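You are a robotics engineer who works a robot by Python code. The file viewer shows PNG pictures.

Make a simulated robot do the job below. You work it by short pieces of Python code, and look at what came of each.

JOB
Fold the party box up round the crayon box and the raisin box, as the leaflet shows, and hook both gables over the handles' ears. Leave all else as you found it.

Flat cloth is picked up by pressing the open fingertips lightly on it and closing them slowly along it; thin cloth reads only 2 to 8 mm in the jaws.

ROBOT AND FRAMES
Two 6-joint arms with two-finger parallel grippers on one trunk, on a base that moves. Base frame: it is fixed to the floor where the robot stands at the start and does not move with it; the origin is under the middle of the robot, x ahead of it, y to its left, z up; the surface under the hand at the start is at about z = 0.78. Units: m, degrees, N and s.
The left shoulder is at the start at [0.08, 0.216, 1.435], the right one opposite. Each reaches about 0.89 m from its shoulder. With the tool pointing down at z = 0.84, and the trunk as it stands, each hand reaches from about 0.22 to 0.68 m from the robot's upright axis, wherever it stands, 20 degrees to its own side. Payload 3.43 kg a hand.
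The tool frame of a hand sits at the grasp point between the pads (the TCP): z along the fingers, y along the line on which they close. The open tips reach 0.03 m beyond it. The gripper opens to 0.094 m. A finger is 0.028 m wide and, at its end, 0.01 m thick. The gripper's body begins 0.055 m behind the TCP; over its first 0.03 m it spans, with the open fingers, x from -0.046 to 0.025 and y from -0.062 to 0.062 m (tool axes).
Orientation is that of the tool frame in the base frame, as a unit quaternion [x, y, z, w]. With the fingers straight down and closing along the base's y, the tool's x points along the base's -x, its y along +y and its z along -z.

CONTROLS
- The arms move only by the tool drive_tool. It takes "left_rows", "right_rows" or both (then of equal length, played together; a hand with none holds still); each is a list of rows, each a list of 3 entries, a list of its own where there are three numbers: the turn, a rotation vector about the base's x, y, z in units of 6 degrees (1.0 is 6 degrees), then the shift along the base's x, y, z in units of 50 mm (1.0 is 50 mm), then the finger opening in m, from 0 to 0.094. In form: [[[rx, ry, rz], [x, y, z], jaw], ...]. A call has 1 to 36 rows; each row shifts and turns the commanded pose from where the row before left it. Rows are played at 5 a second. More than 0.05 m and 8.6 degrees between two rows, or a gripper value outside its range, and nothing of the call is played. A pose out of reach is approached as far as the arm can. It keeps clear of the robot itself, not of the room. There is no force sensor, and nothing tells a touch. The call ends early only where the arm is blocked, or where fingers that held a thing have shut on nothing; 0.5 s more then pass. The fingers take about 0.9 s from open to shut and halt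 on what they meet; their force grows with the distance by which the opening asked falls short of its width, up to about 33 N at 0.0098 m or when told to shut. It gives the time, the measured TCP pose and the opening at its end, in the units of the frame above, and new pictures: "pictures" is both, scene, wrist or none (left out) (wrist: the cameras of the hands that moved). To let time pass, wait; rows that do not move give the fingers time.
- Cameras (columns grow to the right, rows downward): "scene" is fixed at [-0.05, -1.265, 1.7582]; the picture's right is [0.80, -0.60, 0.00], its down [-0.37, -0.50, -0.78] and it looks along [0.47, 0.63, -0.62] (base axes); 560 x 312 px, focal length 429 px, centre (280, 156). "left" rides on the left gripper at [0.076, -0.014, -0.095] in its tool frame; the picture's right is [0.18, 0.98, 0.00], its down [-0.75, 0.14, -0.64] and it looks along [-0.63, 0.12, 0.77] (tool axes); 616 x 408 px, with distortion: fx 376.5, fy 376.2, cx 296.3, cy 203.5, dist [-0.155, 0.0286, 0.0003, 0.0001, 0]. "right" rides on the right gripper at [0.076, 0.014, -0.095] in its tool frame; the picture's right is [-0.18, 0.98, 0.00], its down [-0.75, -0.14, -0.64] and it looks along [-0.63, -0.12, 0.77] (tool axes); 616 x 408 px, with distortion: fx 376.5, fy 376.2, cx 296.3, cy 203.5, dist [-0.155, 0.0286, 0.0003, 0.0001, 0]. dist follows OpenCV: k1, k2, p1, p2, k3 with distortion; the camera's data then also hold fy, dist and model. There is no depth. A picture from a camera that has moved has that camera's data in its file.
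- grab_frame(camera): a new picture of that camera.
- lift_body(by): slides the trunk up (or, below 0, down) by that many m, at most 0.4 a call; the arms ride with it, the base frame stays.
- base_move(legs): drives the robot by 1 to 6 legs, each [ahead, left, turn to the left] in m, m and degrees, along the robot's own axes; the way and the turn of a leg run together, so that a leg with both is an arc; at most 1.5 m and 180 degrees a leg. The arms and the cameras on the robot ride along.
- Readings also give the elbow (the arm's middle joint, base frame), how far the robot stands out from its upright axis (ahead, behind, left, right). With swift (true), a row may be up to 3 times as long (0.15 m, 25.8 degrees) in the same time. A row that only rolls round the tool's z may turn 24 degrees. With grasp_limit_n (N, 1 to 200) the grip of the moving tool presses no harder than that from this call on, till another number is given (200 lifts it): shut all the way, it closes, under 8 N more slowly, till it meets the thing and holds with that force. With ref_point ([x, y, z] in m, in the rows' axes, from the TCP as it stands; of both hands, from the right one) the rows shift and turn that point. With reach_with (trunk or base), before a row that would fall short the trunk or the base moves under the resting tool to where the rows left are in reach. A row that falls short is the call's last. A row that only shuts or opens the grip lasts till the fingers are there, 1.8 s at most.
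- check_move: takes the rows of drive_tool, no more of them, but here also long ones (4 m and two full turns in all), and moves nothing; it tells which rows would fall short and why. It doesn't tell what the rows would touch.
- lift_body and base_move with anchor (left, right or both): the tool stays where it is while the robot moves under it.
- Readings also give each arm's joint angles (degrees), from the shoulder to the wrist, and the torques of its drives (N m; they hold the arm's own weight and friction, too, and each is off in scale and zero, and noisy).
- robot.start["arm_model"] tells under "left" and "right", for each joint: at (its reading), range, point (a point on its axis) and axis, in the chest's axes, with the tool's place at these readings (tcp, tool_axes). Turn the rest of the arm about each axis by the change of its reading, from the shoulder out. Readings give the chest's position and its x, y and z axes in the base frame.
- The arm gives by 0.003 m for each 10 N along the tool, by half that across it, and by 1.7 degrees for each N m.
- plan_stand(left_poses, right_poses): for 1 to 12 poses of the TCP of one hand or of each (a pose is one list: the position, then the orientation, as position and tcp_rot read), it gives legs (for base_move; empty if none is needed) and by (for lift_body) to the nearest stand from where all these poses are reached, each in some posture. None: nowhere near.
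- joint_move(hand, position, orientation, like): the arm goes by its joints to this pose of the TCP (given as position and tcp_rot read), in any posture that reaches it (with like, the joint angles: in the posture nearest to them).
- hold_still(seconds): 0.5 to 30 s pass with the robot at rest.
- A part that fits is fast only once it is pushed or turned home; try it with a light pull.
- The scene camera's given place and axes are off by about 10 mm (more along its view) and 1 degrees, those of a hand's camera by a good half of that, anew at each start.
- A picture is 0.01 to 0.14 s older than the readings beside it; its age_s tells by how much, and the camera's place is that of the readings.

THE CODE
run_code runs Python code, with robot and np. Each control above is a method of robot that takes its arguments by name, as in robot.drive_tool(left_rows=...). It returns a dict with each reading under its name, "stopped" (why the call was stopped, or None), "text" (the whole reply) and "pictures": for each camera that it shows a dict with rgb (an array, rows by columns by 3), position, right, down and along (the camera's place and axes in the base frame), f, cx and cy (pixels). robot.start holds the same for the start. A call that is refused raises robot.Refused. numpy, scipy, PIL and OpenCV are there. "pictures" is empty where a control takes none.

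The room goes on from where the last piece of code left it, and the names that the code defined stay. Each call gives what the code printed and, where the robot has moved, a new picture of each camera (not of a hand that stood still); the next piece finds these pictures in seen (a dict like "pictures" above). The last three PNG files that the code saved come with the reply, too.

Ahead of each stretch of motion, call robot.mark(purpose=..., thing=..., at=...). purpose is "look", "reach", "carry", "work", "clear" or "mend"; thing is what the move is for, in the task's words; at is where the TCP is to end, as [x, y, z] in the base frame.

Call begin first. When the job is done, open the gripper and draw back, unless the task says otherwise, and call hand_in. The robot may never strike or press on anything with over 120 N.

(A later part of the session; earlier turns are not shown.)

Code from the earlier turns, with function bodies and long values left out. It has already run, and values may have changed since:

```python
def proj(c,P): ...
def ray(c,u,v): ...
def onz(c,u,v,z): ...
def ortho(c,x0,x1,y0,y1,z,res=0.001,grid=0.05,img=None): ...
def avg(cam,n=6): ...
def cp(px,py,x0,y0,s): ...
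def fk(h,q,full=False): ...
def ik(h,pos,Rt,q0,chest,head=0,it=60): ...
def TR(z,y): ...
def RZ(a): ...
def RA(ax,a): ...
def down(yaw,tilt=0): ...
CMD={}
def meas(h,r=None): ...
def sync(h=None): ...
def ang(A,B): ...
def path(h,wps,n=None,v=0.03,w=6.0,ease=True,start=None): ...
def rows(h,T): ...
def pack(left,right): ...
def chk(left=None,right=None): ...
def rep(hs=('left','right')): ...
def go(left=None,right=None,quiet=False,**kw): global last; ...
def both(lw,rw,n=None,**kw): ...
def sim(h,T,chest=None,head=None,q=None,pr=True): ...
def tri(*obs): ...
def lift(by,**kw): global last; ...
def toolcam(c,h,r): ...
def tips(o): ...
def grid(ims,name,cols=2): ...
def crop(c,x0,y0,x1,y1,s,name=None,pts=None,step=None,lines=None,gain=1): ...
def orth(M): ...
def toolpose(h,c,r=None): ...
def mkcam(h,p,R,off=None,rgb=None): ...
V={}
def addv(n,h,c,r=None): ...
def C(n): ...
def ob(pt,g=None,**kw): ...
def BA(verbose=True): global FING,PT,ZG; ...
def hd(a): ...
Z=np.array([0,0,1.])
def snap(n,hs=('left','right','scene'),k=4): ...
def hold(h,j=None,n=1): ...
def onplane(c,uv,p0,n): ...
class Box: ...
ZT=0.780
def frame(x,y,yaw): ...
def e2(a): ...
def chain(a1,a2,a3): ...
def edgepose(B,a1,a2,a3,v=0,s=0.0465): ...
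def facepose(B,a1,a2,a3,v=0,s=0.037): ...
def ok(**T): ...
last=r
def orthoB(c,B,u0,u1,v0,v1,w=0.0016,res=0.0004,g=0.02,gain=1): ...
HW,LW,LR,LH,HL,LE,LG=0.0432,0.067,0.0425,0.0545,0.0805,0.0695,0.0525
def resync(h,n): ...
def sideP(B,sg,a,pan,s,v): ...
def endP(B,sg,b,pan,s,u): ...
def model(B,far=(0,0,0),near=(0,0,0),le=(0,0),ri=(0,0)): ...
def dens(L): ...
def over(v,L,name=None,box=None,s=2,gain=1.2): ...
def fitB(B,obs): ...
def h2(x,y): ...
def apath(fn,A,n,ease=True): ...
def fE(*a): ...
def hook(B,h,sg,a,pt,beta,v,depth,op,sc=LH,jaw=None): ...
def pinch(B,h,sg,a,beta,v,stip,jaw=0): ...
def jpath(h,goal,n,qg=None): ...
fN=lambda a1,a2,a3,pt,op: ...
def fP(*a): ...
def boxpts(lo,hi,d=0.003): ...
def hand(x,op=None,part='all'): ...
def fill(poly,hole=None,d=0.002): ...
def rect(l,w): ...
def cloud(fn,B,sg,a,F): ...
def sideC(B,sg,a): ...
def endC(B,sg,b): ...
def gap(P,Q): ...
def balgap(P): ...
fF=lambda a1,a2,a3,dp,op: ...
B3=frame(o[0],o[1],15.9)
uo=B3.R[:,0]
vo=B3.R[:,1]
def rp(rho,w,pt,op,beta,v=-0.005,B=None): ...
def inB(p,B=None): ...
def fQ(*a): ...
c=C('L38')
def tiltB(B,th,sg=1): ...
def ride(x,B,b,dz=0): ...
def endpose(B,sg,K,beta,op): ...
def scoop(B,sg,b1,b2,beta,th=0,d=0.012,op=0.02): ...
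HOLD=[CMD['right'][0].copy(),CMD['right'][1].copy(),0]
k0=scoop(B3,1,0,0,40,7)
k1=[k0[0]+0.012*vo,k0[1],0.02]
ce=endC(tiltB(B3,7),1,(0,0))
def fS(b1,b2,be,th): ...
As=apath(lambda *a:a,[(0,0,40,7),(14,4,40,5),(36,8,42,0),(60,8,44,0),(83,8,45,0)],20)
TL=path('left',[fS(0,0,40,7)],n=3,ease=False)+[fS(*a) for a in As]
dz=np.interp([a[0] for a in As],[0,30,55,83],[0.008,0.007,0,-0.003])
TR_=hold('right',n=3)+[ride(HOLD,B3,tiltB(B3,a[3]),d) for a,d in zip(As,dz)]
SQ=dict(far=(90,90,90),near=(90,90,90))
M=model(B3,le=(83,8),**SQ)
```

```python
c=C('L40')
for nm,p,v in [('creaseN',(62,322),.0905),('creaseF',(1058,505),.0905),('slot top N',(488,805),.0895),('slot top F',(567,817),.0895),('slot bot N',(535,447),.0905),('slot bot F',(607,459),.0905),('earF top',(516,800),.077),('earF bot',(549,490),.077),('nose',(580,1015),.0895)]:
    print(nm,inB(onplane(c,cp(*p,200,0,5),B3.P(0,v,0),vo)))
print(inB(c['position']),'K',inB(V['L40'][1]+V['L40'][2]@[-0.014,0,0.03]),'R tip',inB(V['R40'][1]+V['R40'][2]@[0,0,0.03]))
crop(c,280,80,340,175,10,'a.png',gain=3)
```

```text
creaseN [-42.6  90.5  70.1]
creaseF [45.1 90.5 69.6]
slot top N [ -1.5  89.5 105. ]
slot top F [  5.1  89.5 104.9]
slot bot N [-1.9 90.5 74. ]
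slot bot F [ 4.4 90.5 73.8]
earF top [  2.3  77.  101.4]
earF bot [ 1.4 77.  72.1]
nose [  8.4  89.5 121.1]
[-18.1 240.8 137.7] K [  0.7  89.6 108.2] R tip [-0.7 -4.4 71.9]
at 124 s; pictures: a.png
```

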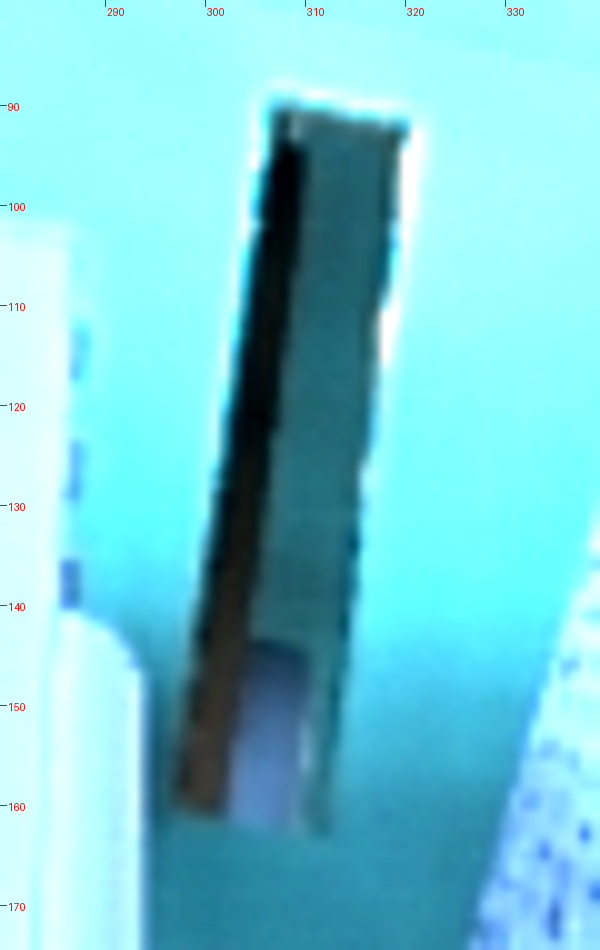

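```python
TR_=path('right',[(CMD['right'][0]+0.0016*uo-0.0035*Z,)],n=4)
TL=apath(fS,[(83,8,45,0),(85,8,45,0),(87,8,45,0)],4)
robot.mark(purpose='work',thing='party box left gable',at=fS(90,35,45,0)[0].tolist())
go(left=TL,right=TR_); snap(41); c=C('L41')
print('K',inB(V['L41'][1]+V['L41'][2]@[-0.014,0,0.03]),'R tip',inB(V['R41'][1]+V['R41'][2]@[0,0,0.03]))
grid([crop(c,280,70,340,175,9,gain=3),crop(C('R41'),200,0,380,300,3,gain=2)],'a.png')
```

```text
t 125.4 chest [-0.0699, -0.5215, 1.3951]
left p [ 0.3963 -0.4847  0.9   ] err mm [-1.1 -0.1 -0.5] rot [ 0.26 -0.05  0.24] open 0.0198 q [-6.7, -1.1, 0.0, 100.1, 41.2, -81.0, -67.5] tq [-0.19, 8.71, 0.14, 7.43, 0.72, 0.57, 0.05]
right p [ 0.4319 -0.6035  0.8785] err mm [-1.3  0.9  4.2] rot [0.28 0.15 0.14] open 0.0075 q [-11.7, 14.3, 0.0, 87.3, 12.5, -102.2, -91.5] tq [-1.69, 8.34, 0.0, 4.06, -0.34, 0.09, -0.11]
K [ -0.8  82.9 109.1] R tip [ 0.5 -4.3 69.2]
at 125 s; pictures: scene, left, a.png
```

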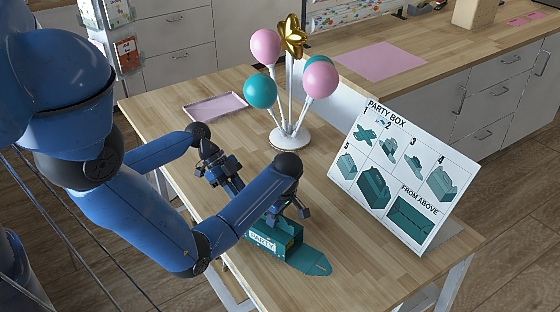

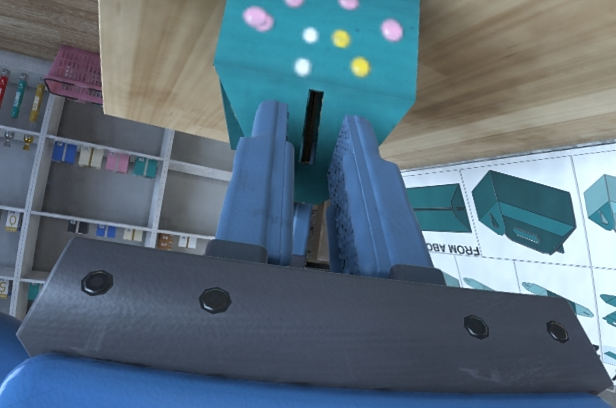

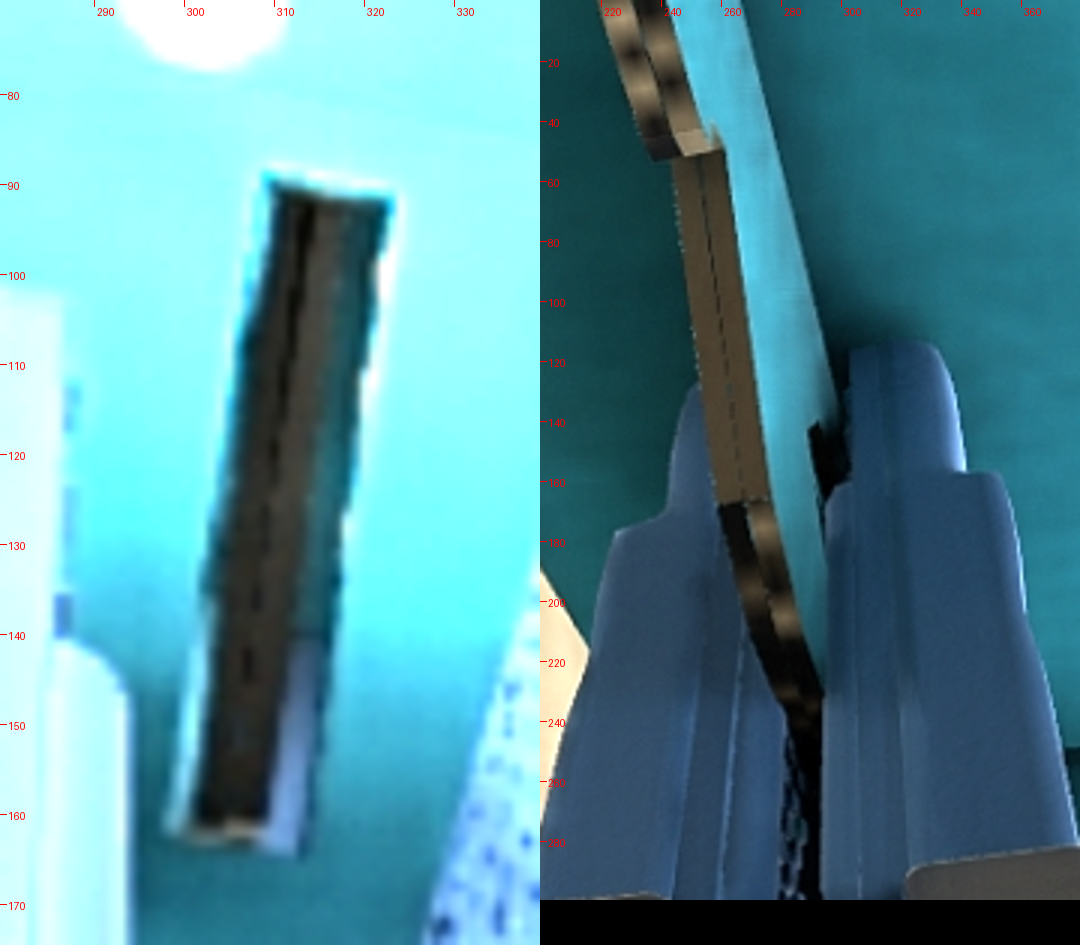

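```python
TR_=path('right',[(CMD['right'][0]-0.003*Z,)],n=4)
TL=apath(fS,[(87,8,45,0),(90,10,45,0),(90,22,45,0)],7)
go(left=TL,right=TR_); snap(42); c=C('L42')
print('K',inB(V['L42'][1]+V['L42'][2]@[-0.014,0,0.03]),'R tip',inB(V['R42'][1]+V['R42'][2]@[0,0,0.03]))
grid([crop(c,275,70,345,215,7,gain=2.2),crop(C('R42'),200,0,380,300,3,gain=2)],'a.png')
```

```text
t 127.0 chest [-0.0697, -0.5219, 1.3936]
left p [ 0.4019 -0.498   0.8994] err mm [0.6 0.4 0.8] rot [ 0.09 -0.11  0.17] open 0.0198 q [-8.9, -0.1, 0.0, 98.6, 40.7, -79.3, -66.2] tq [-0.32, 8.68, 0.31, 7.54, 0.79, 0.42, 0.02]
right p [ 0.433  -0.6038  0.8763] err mm [-0.2  0.6  5. ] rot [-0.03 -0.04  0.03] open 0.0075 q [-11.8, 14.2, 0.0, 87.0, 12.4, -101.7, -91.6] tq [-2.16, 6.25, 0.02, 3.47, -0.33, -0.15, -0.02]
K [  0.7  68.4 107.9] R tip [ 1.3 -4.6 67.6]
at 127 s; pictures: scene, left, a.png
```

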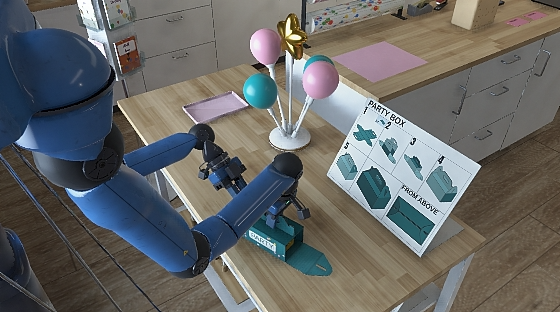

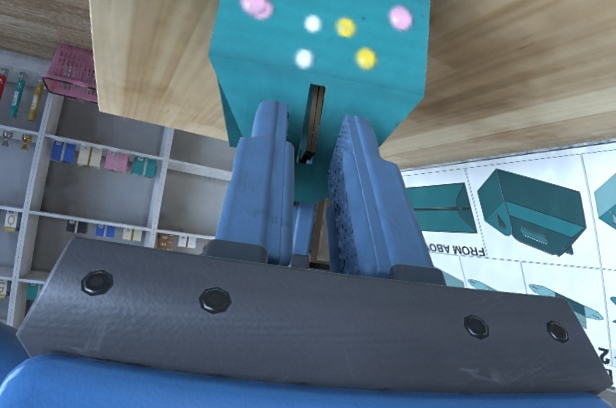

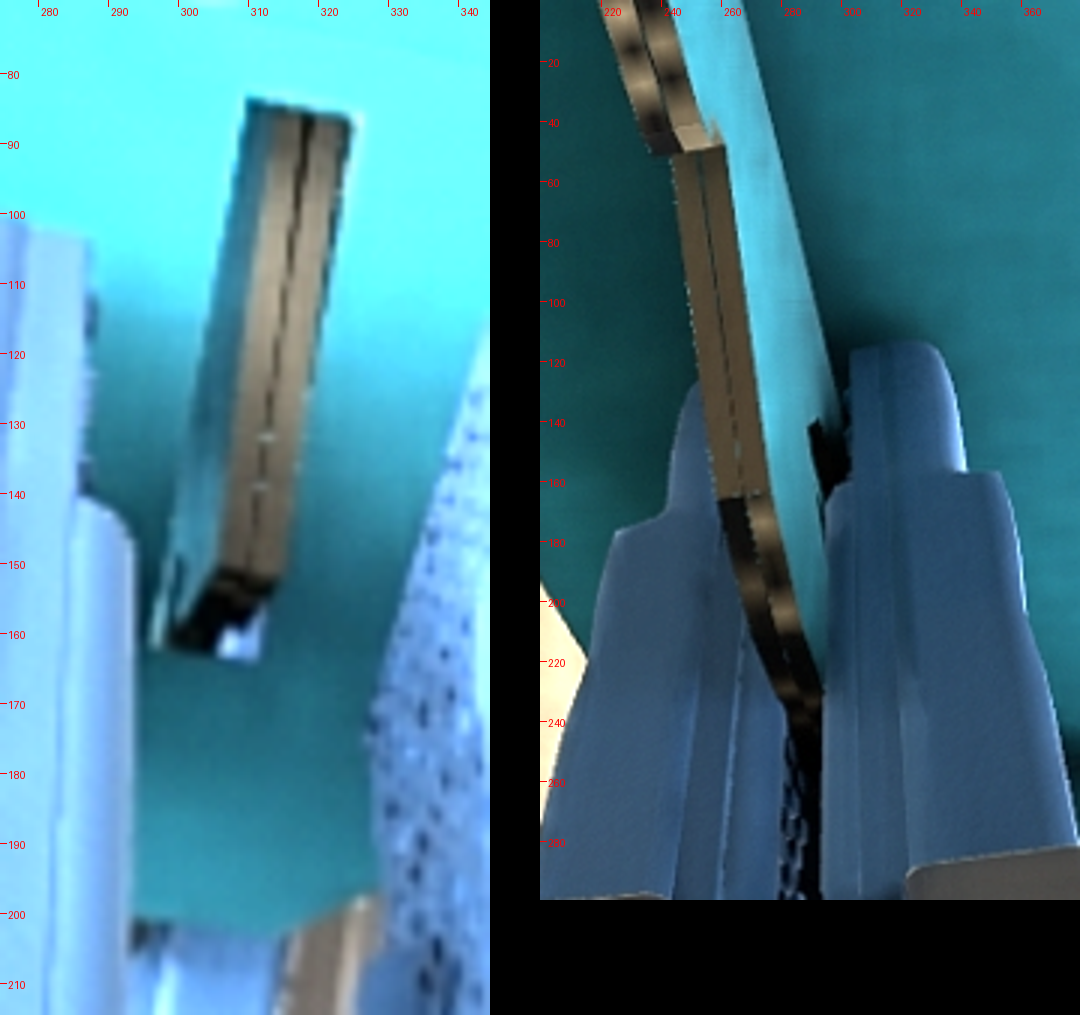

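```python
TL=apath(fS,[(90,22,45,0),(90,30,46,0),(90,38,47,0)],6)
go(left=TL); snap(43); c=C('L43'); rep(['right'])
print('K',inB(V['L43'][1]+V['L43'][2]@[-0.014,0,0.03]),'R tip',inB(V['R43'][1]+V['R43'][2]@[0,0,0.03]))
crop(c,275,70,345,215,7,'a.png',gain=2.2)
```

```text
t 128.6 chest [-0.0697, -0.522, 1.3936]
left p [ 0.4033 -0.5069  0.8928] err mm [-0.4 -0.   0. ] rot [-0.14 -0.12  0.19] open 0.0198 q [-9.3, 0.1, 0.0, 96.3, 43.1, -76.5, -67.7] tq [0.44, 8.38, 0.23, 7.72, 0.76, 0.44, 0.0]
right p [ 0.4329 -0.6038  0.8762] err mm [-0.3  0.6  4.9] rot [-0.03 -0.04  0.03] open 0.0075 q [-11.8, 14.2, 0.0, 87.0, 12.3, -101.7, -91.6] tq [-1.76, 6.57, 0.11, 3.23, -0.18, -0.23, -0.08]
K [  0.1  59.5 102.8] R tip [ 1.2 -4.6 67.5]
at 129 s; pictures: scene, left, a.png
```

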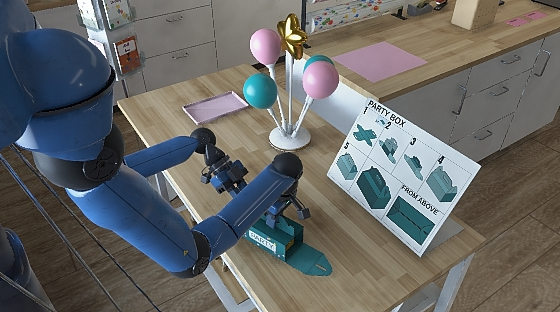

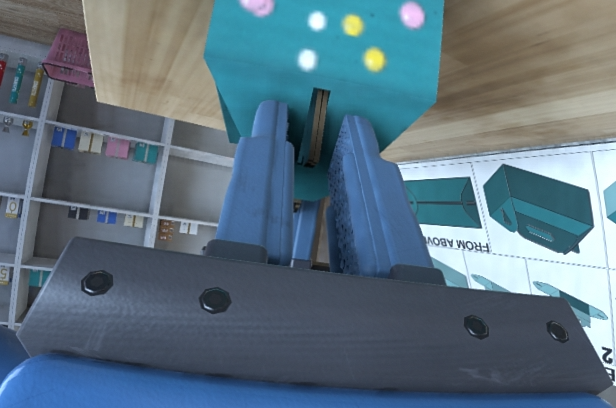

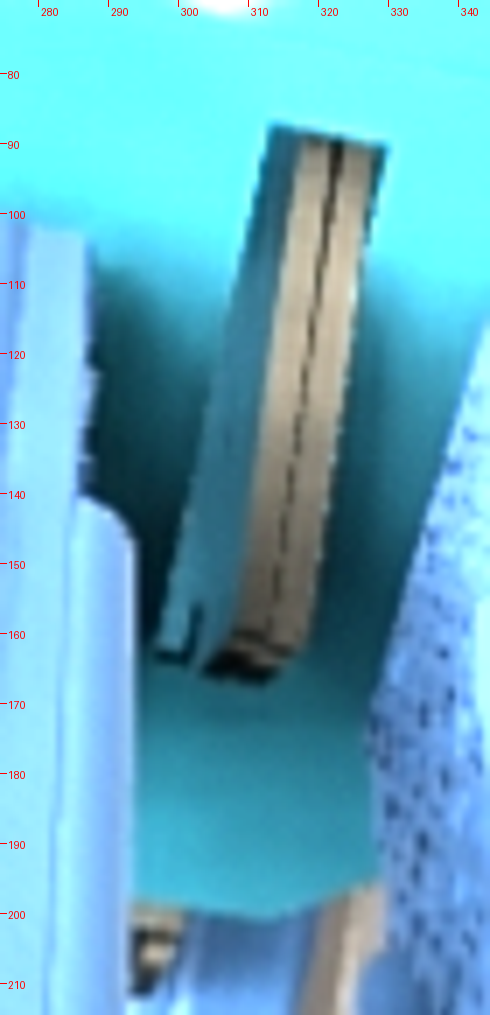

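```python
p=CMD['right'][0].copy(); p[2]=HOLD[0][2]
TR_=path('right',[(p,)],n=4)
x=CMD['left']
TL=hold('left',n=5)+path('left',[(x[0]+0.010*vo+0.018*Z,)],n=4)
robot.mark(purpose='clear',thing='party box left gable',at=TL[-1][0].tolist())
go(left=TL,right=TR_); snap(44); c=C('L44')
print('R tip',inB(V['R44'][1]+V['R44'][2]@[0,0,0.03]))
crop(c,255,20,385,205,6,'a.png',gain=1.6); over('L44',model(B3,le=(90,37),**SQ),'b.png')
```

```text
t 130.6 chest [-0.0685, -0.522, 1.3941]
left p [ 0.4002 -0.4976  0.9093] err mm [-0.8 -0.3 -1.5] rot [-0.08 -0.03  0.16] open 0.0198 q [-7.9, -0.6, 0.0, 100.3, 42.9, -79.8, -66.4] tq [0.38, 9.03, 0.26, 7.56, 0.88, 0.42, -0.02]
right p [ 0.4327 -0.6024  0.8824] err mm [-0.5  2.   1.6] rot [0.05 0.04 0.13] open 0.0075 q [-11.8, 14.3, 0.0, 87.7, 12.3, -102.8, -91.3] tq [-1.63, 11.59, 0.0, 6.63, 0.13, -0.09, -0.03]
R tip [ 1.6 -3.8 72.6]
at 131 s; pictures: scene, right, left, a.png, b.png
```

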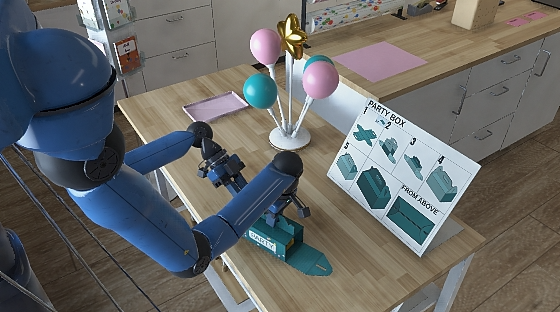

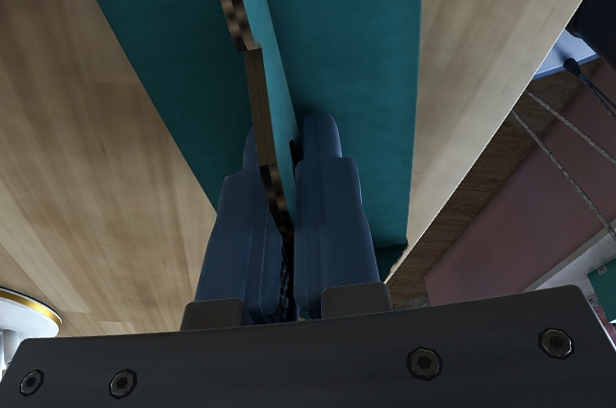

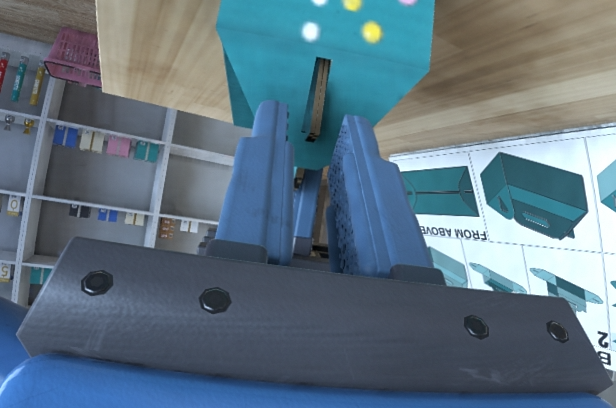

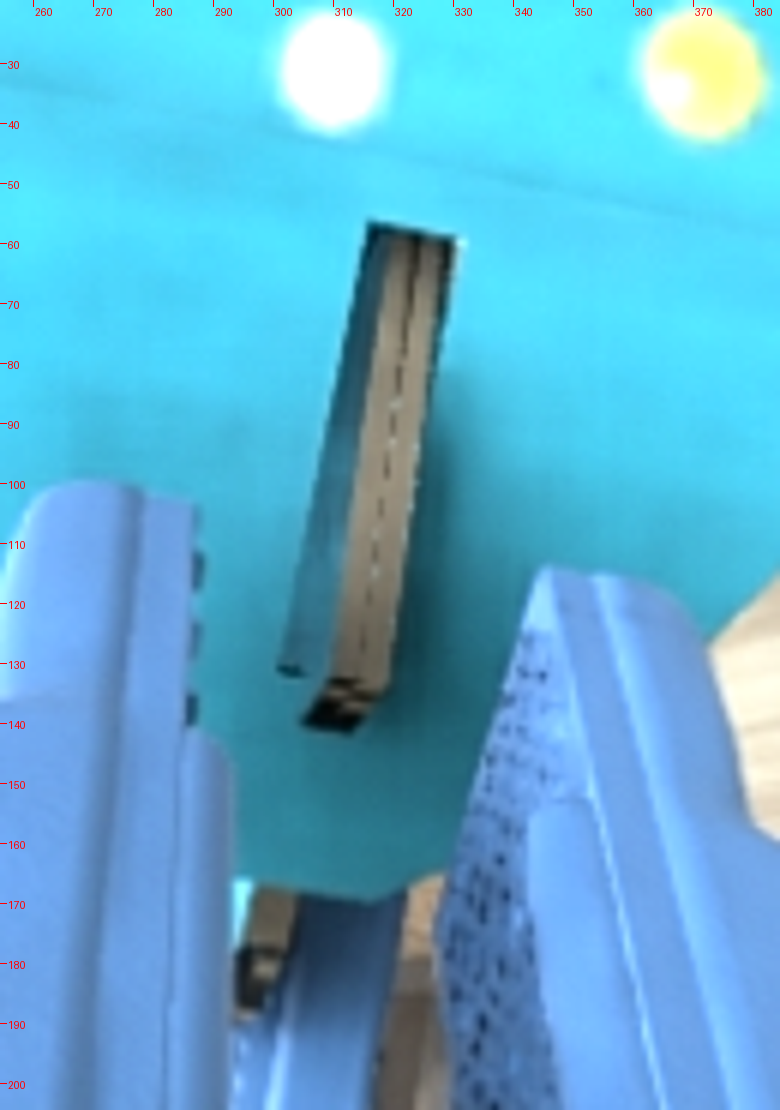

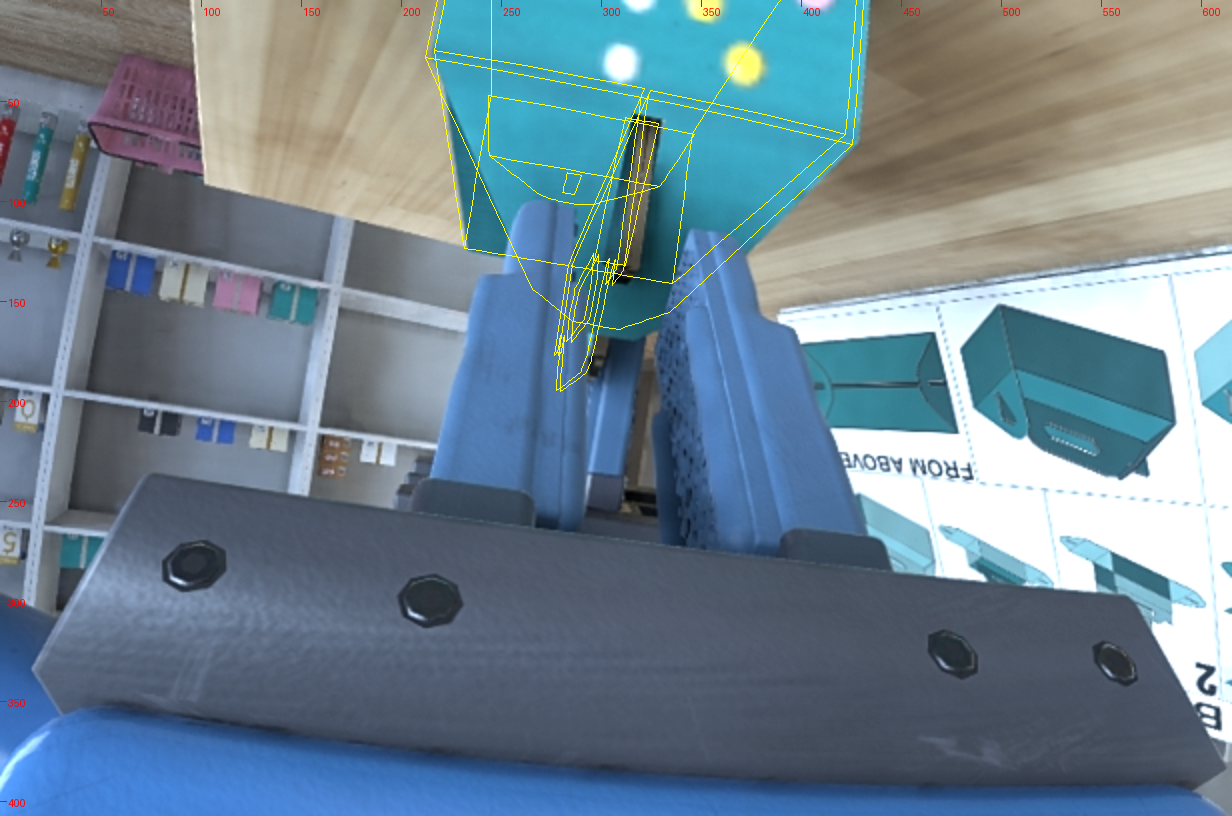

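```python
robot.mark(purpose='clear',thing='both handles of the party box',at=CMD['right'][0].tolist())
go(right=hold('right',0.02,3)); snap(45)
grid([crop(C('L44'),255,20,385,205,5,gain=1.6),crop(C('L45'),255,20,385,205,5,gain=1.6)],'a.png')
```

```text
t 131.6 chest [-0.0684, -0.5219, 1.3941]
right p [ 0.4321 -0.6027  0.8827] err mm [-1.1  1.7  1.9] rot [0.03 0.2  0.15] open 0.0195 q [-11.9, 14.2, 0.0, 87.9, 12.3, -102.8, -91.2] tq [-1.43, 11.79, -0.11, 6.84, 0.19, -0.1, -0.03]
at 132 s; pictures: scene, right, a.png
```

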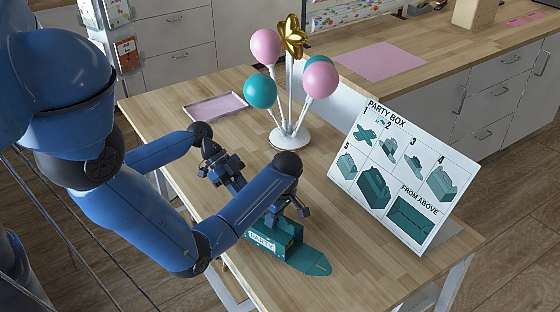

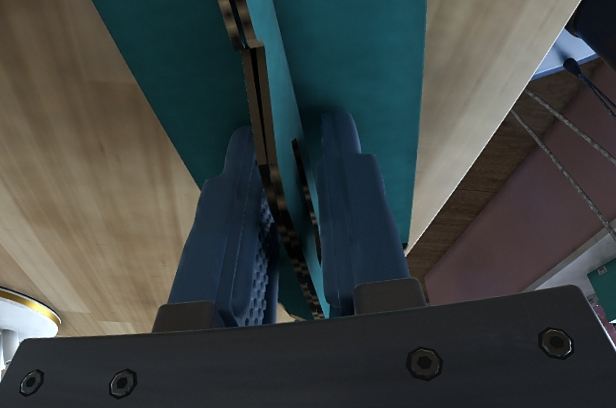

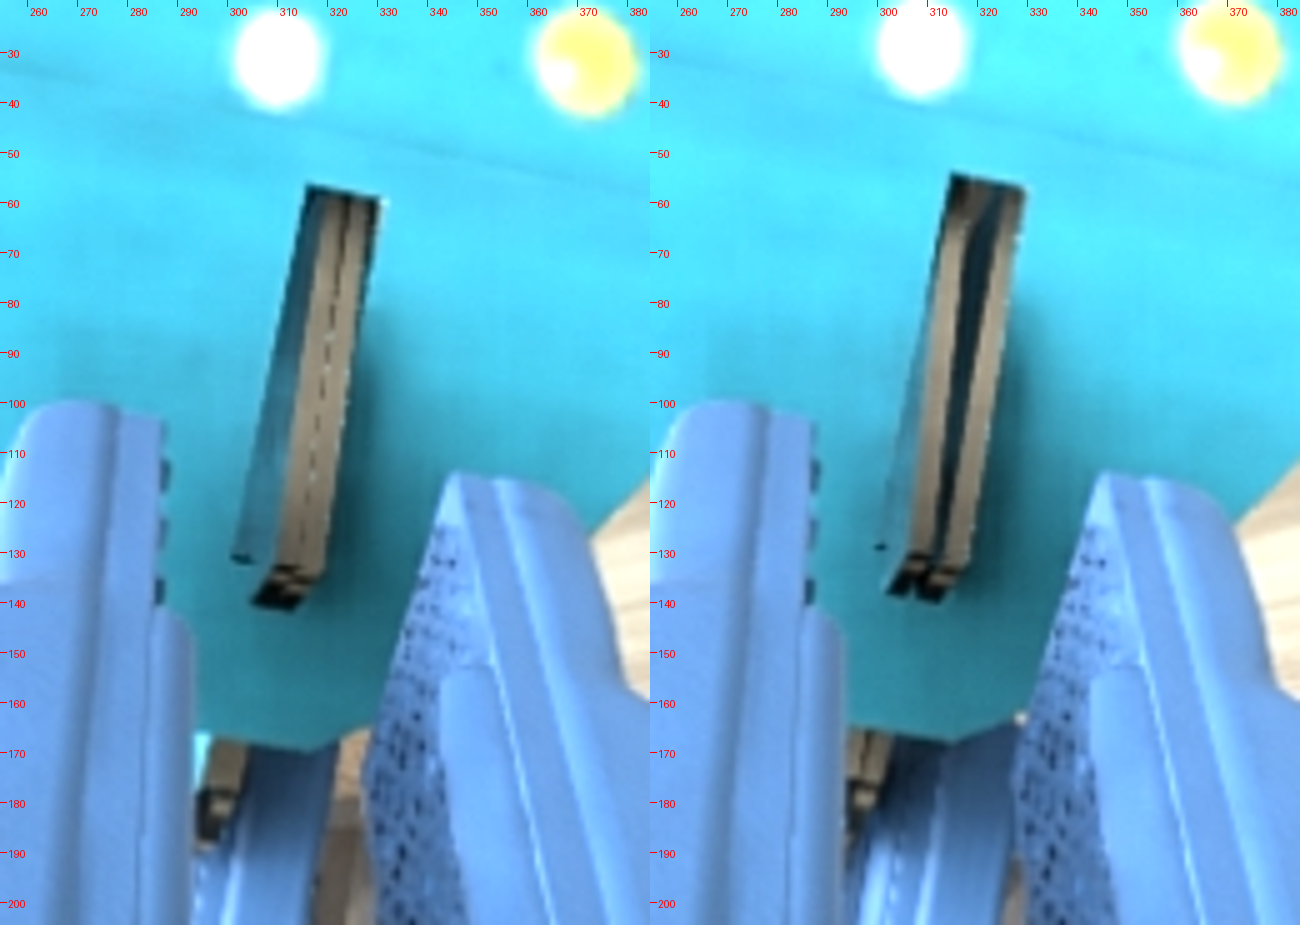

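```python
c=C('L45'); e=onplane(c,(312.6,131.3),B3.P(0,0.077,0),vo); K=V['L45'][1]+V['L45'][2]@[-0.014,0,0.03]
print('ear',inB(e),'K',inB(K),'slot bottom',inB(onplane(c,(322,56),B3.P(0,0.0795,0),vo)))
x=CMD['left']; Kc=x[0]+x[1]@[-0.014,0,0.03]
Kt=Kc+(e-K)-0.0165*vo+0.001*Z; print(inB(Kt))
g=endpose(B3,1,Kt,48,0.012)
TL=path('left',[g],n=5)
k0=scoop(B3,-1,0,0,40,7); k1=[k0[0]-0.013*vo,k0[1],0.02]
TR_=path('right',[(CMD['right'][0]-0.05*vo+0.012*Z,RA(uo,6)@CMD['right'][1]),(k1[0]+0.01*vo+0.065*Z,RA(uo,-3)@k0[1],0.02)])
cl=np.vstack([sideC(B3,1,(90,90,90)),sideC(B3,-1,(90,90,90))])
print([gap(hand(x),cl) for x in TR_]); sim('right',TR_+[k1])
ok(left=TL,right=TR_)
robot.mark(purpose='reach',thing="party box ears and right end wall",at=TR_[-1][0].tolist())
go(left=TL,right=TR_); snap(46)
crop(C('L46'),255,50,385,225,6,'a.png',gain=1.6); over('R46',model(B3,le=(90,35),**SQ),'b.png')
```

```text
ear [  1.4  77.  105.3] K [  0.1  69.4 119.8] slot bottom [ 0.5 79.5 74.6]
[  1.3  60.3 107.2]
[4, 6, 6, 8, 16, 39, 63, 85, 102, 115]
right maxerr 0.0124 min [  -9.   14.    0.   19.   14. -108. -135.] max [ 22.  44.   0.  88.  30. -90. -93.] step 32.0 elbow zmin 1.052 end [  22.   44.    0.   19.   30.  -90. -135.]
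left maxerr 0.0000 min [ -9.  -1.   0.  97.  43. -80. -68.] max [ -8.  -0.   0. 100.  44. -77. -67.] step 1.0 elbow zmin 1.032 end [ -9.  -0.   0.  97.  44. -77. -68.]
right maxerr 0.0000 min [  -9.   14.    0.   51.   14. -108. -123.] max [  21.   34.    0.   88.   30. -104.  -93.] step 6.0 elbow zmin 1.052 end [  21.   34.    0.   51.   30. -106. -123.]
t 134.1 chest [-0.0684, -0.5222, 1.3941]
left p [ 0.4058 -0.504   0.896 ] err mm [ 1.2  1.3 -0.8] rot [0.12 0.18 0.05] open 0.0129 q [-8.7, 0.1, 0.0, 96.8, 43.8, -77.1, -67.8] tq [-0.39, 9.16, -0.04, 7.41, 0.75, 0.5, 0.05]
right p [ 0.4877 -0.8071  0.8854] err mm [-1.7  0.7  1.5] rot [-0.02 -0.07  0.19] open 0.0195 q [20.4, 33.5, 0.0, 51.6, 30.3, -106.6, -123.2] tq [-2.0, 16.85, -0.07, 6.84, 0.45, -0.39, 0.01]
at 134 s; pictures: scene, right, left, a.png, b.png
```

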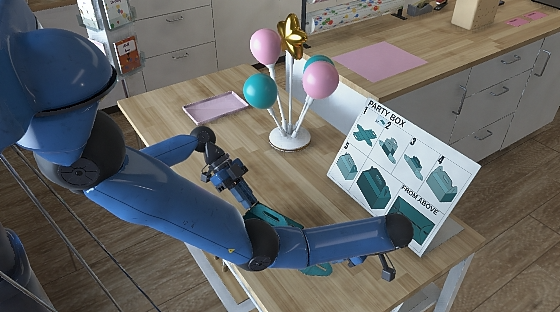

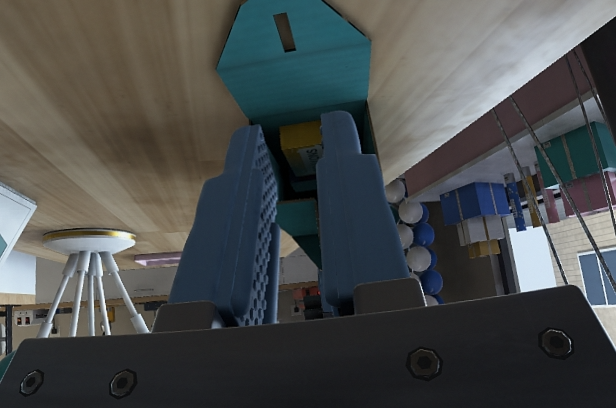

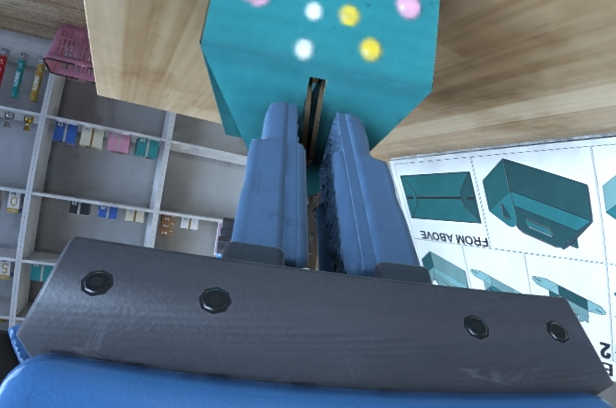

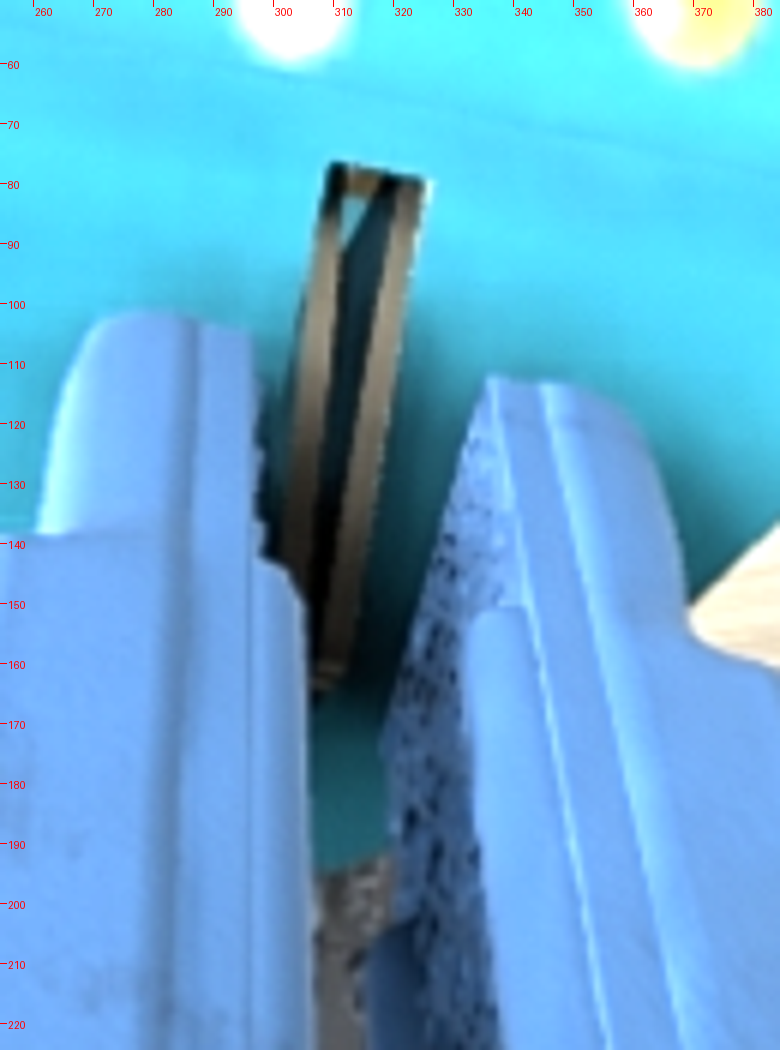

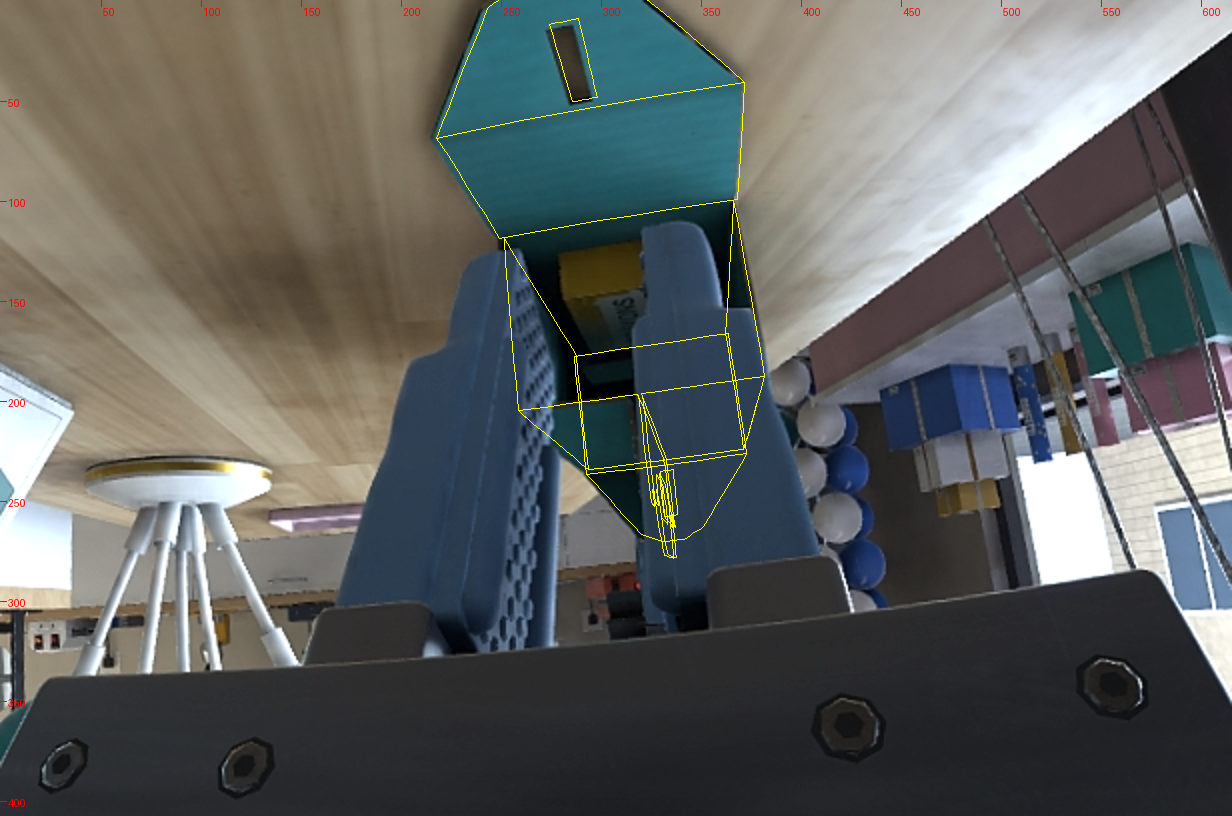

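```python
x=CMD['left']; g=[x[0]-0.0008*uo,x[1],0.0]
go(left=[g]*3,grasp_limit_n=200); snap(47,('left',))
assert 0.001<last['left_opening']<0.006
HOLDL=[CMD['left'][0].copy(),CMD['left'][1].copy(),0]
k0=scoop(B3,-1,0,0,30,8,d=0.016); k1=[k0[0]-0.014*vo,k0[1],0.02]
TL=apath(lambda t:ride(HOLDL,B3,tiltB(B3,t,-1),0.0005),[(0,),(8,)],8)
TR_=path('right',[(k1[0]-0.004*vo+0.035*Z,RA(uo,2)@k0[1]),k1],n=9)
ce=endC(tiltB(B3,8,-1),-1,(0,0))
print([(gap(hand(x),ce),round(1000*(hand(x)[:,2].min()-ZT))) for x in TR_])
ok(left=TL,right=TR_)
robot.mark(purpose='reach',thing='party box right end wall',at=k0[0].tolist())
go(left=TL,right=TR_); snap(48)
M=model(tiltB(B3,8,-1),le=(90,35),**SQ)
over('R48',M,'b.png'); grid([crop(C('L47'),200,0,440,200,3,gain=1.4),crop(C('L48'),200,0,440,200,3,gain=1.4)],'a.png')
```

```text
t 135.2 chest [-0.0683, -0.522, 1.3941]
left p [ 0.4044 -0.5067  0.8959] err mm [ 0.5 -1.2 -0.9] rot [0.12 0.18 0.05] open 0.0034 q [-8.9, 0.1, 0.0, 96.8, 43.8, -77.0, -67.7] tq [0.12, 7.97, 0.18, 7.53, 0.67, 0.36, 0.0]
[(33, 67), (31, 62), (27, 54), (21, 46), (14, 38), (8, 30), (9, 22), (11, 16), (12, 11)]
left maxerr 0.0001 min [ -8.  -2.   0.  95.  45. -77. -77.] max [ -4.  -0.   0.  97.  54. -76. -69.] step 2.0 elbow zmin 1.031 end [ -4.  -2.   0.  95.  54. -76. -77.]
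right maxerr 0.0001 min [  19.   34.    0.   39.   24. -105. -128.] max [  21.   35.    0.   50.   30.  -93. -124.] step 2.0 elbow zmin 1.114 end [  19.   35.    0.   39.   24.  -93. -128.]
t 137.5 chest [-0.0682, -0.5222, 1.3941]
left p [ 0.3997 -0.4904  0.8933] err mm [ 0.3 -0.5 -1.3] rot [ 0.15  0.13 -0.12] open 0.0034 q [-3.7, -1.9, 0.0, 94.4, 53.7, -75.6, -76.7] tq [0.46, 8.5, 0.18, 8.0, 1.07, 0.54, 0.01]
right p [ 0.4931 -0.8141  0.8258] err mm [1.7 0.6 1.8] rot [0.02 0.1  0.36] open 0.0195 q [19.2, 35.7, 0.0, 39.0, 24.1, -92.8, -127.8] tq [-1.79, 16.93, -0.03, 5.82, 0.46, -0.4, -0.11]
at 137 s; pictures: scene, right, left, b.png, a.png
```

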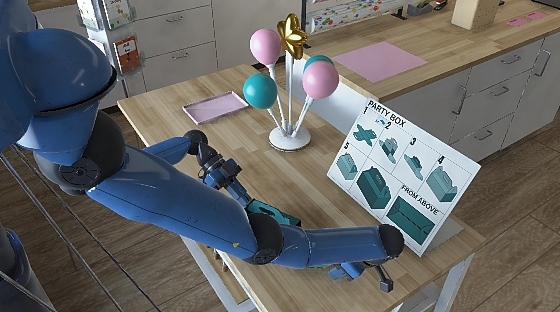

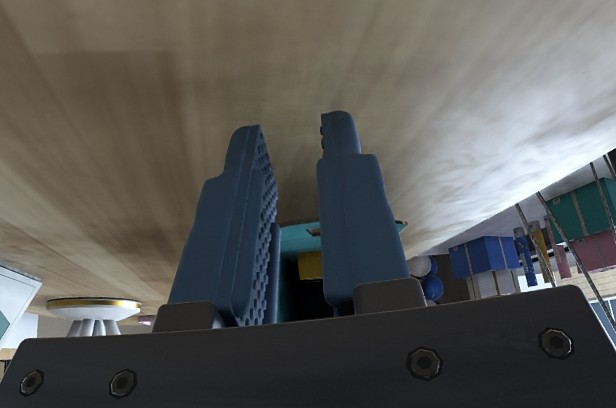

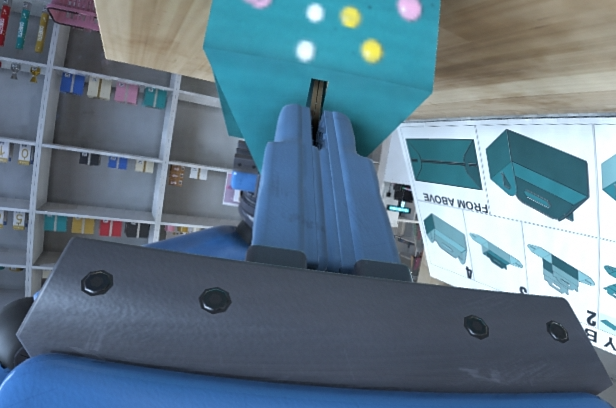

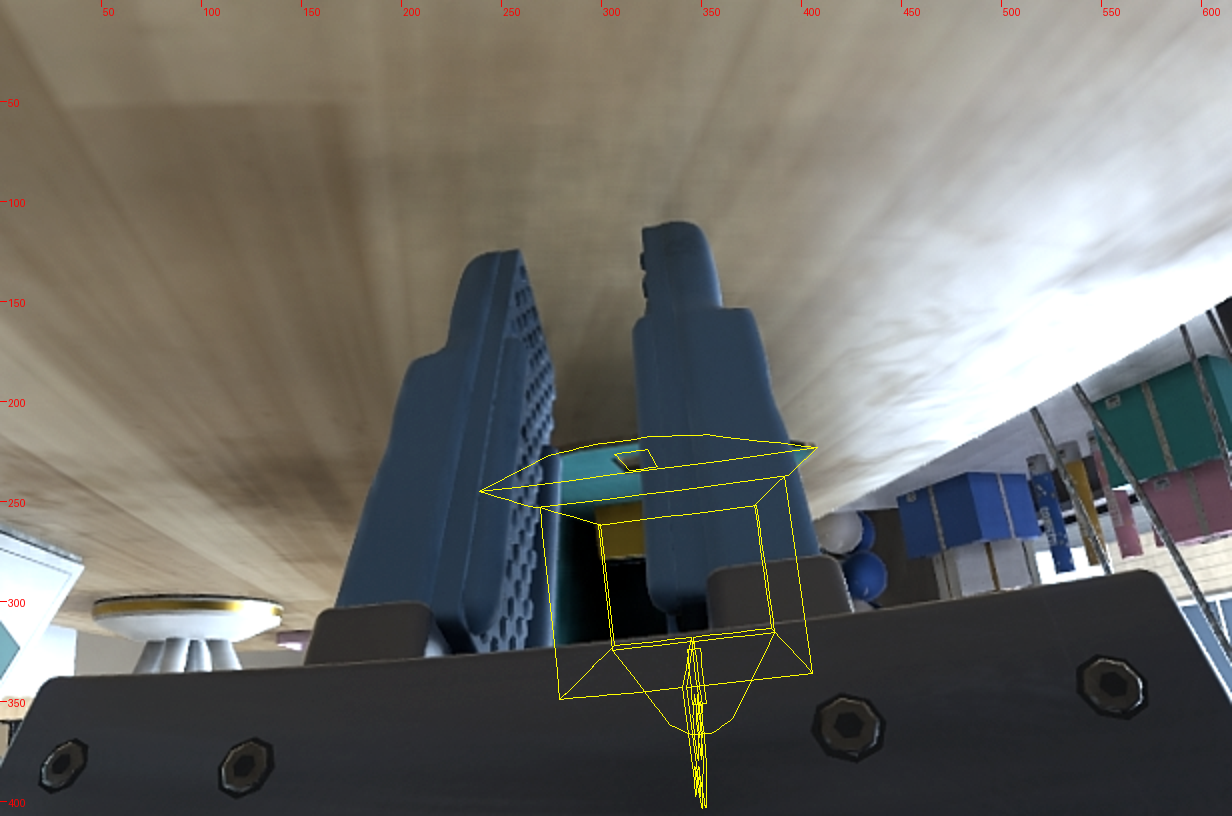

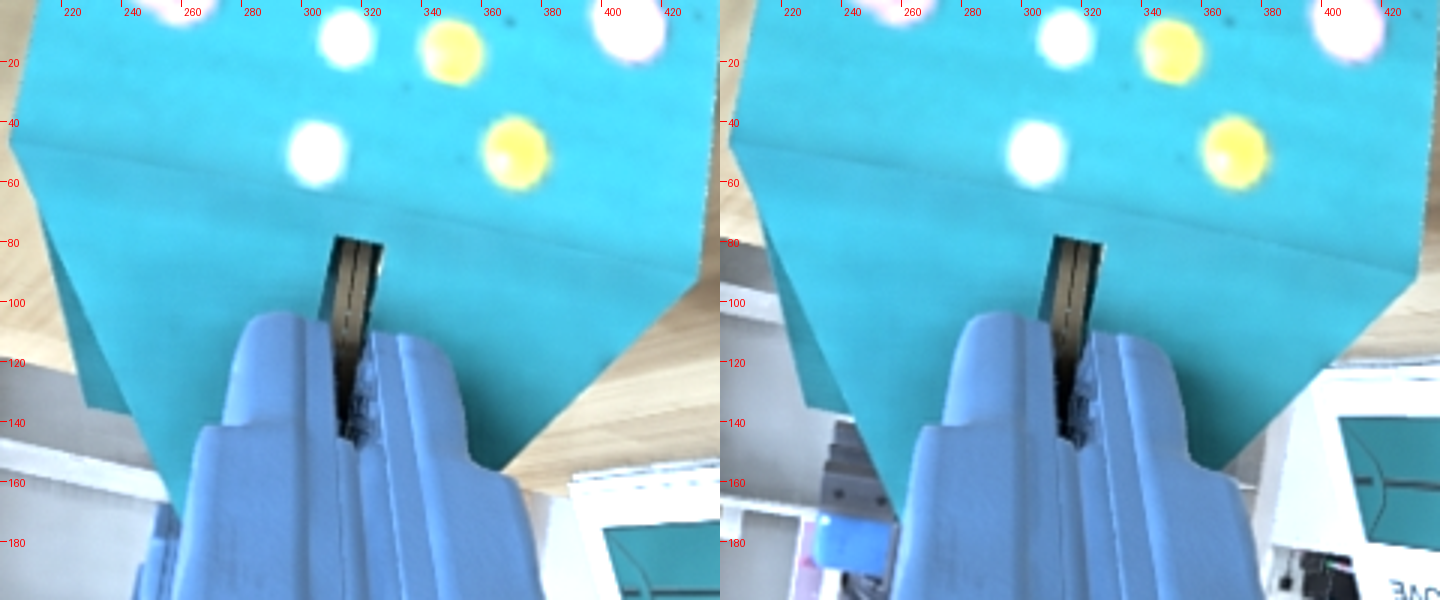

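```python
def fT(b1,b2,be,th,d=12):
    x=scoop(B3,-1,b1,b2,be,th,d=d/1000); x[0]=x[0]-0.0012*Z+0.0005*vo*max(0,1-b1/60); return x
As=apath(lambda *a:a,[(0,0,30,8,16),(14,4,35,5.5,14),(36,8,42,0,12),(60,8,44,0,12),(84,8,45,0,12)],20)
TR_=path('right',[fT(0,0,30,8,16)],n=3,ease=False)+[fT(*a) for a in As]
dz=np.interp([a[0] for a in As],[0,36,60,84],[0.0005,0.0,0,-0.003])
TL=hold('left',n=3)+[ride(HOLDL,B3,tiltB(B3,a[3],-1),d) for a,d in zip(As,dz)]
ok(left=TL,right=TR_)
robot.mark(purpose='work',thing='party box right end wall',at=TR_[-1][0].tolist())
go(left=TL,right=TR_); snap(49)
crop(C('R49'),170,0,420,270,5,'a.png',gain=1.6); grid([crop(C('R49'),260,70,330,190,8,gain=4),crop(C('L49'),200,0,440,200,3,gain=1.4)],'b.png')
print('KR',inB(V['R49'][1]+V['R49'][2]@[-0.014,0,0.03]),'KL',inB(V['L49'][1]+V['L49'][2]@[-0.014,0,0.03]),'KL0',inB(V['L47'][1]+V['L47'][2]@[-0.014,0,0.03]))
```

```text
left maxerr 0.0001 min [ -9.  -2.   0.  95.  44. -77. -77.] max [ -4.  -0.   0.  97.  54. -76. -68.] step 2.0 elbow zmin 1.031 end [ -9.  -0.   0.  97.  44. -77. -68.]
right maxerr 0.0001 min [  13.   24.    0.   41.   24. -110. -127.] max [  20.   35.    0.   66.   41.  -93. -111.] step 4.0 elbow zmin 1.080 end [  13.   24.    0.   66.   41. -110. -111.]
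t 142.4 chest [-0.0697, -0.5221, 1.3955]
left p [ 0.4043 -0.5059  0.8946] err mm [ 0.4 -0.4  0.8] rot [-0.37 -0.04  0.11] open 0.0034 q [-8.7, 0.1, 0.0, 96.4, 44.3, -76.7, -68.3] tq [0.71, 6.29, 0.11, 5.43, -0.14, 0.13, 0.04]
right p [ 0.4612 -0.7084  0.9002] err mm [-0.1  0.5  2.1] rot [-0.32 -0.3   0.  ] open 0.0195 q [12.9, 24.3, 0.0, 66.3, 41.1, -110.0, -110.9] tq [-1.88, 14.56, 0.09, 6.64, 0.81, -0.45, 0.0]
KR [ -0.4 -88.8 108.1] KL [  1.7  59.6 105.7] KL0 [  1.4  59.4 106.6]
at 142 s; pictures: scene, right, left, a.png, b.png
```

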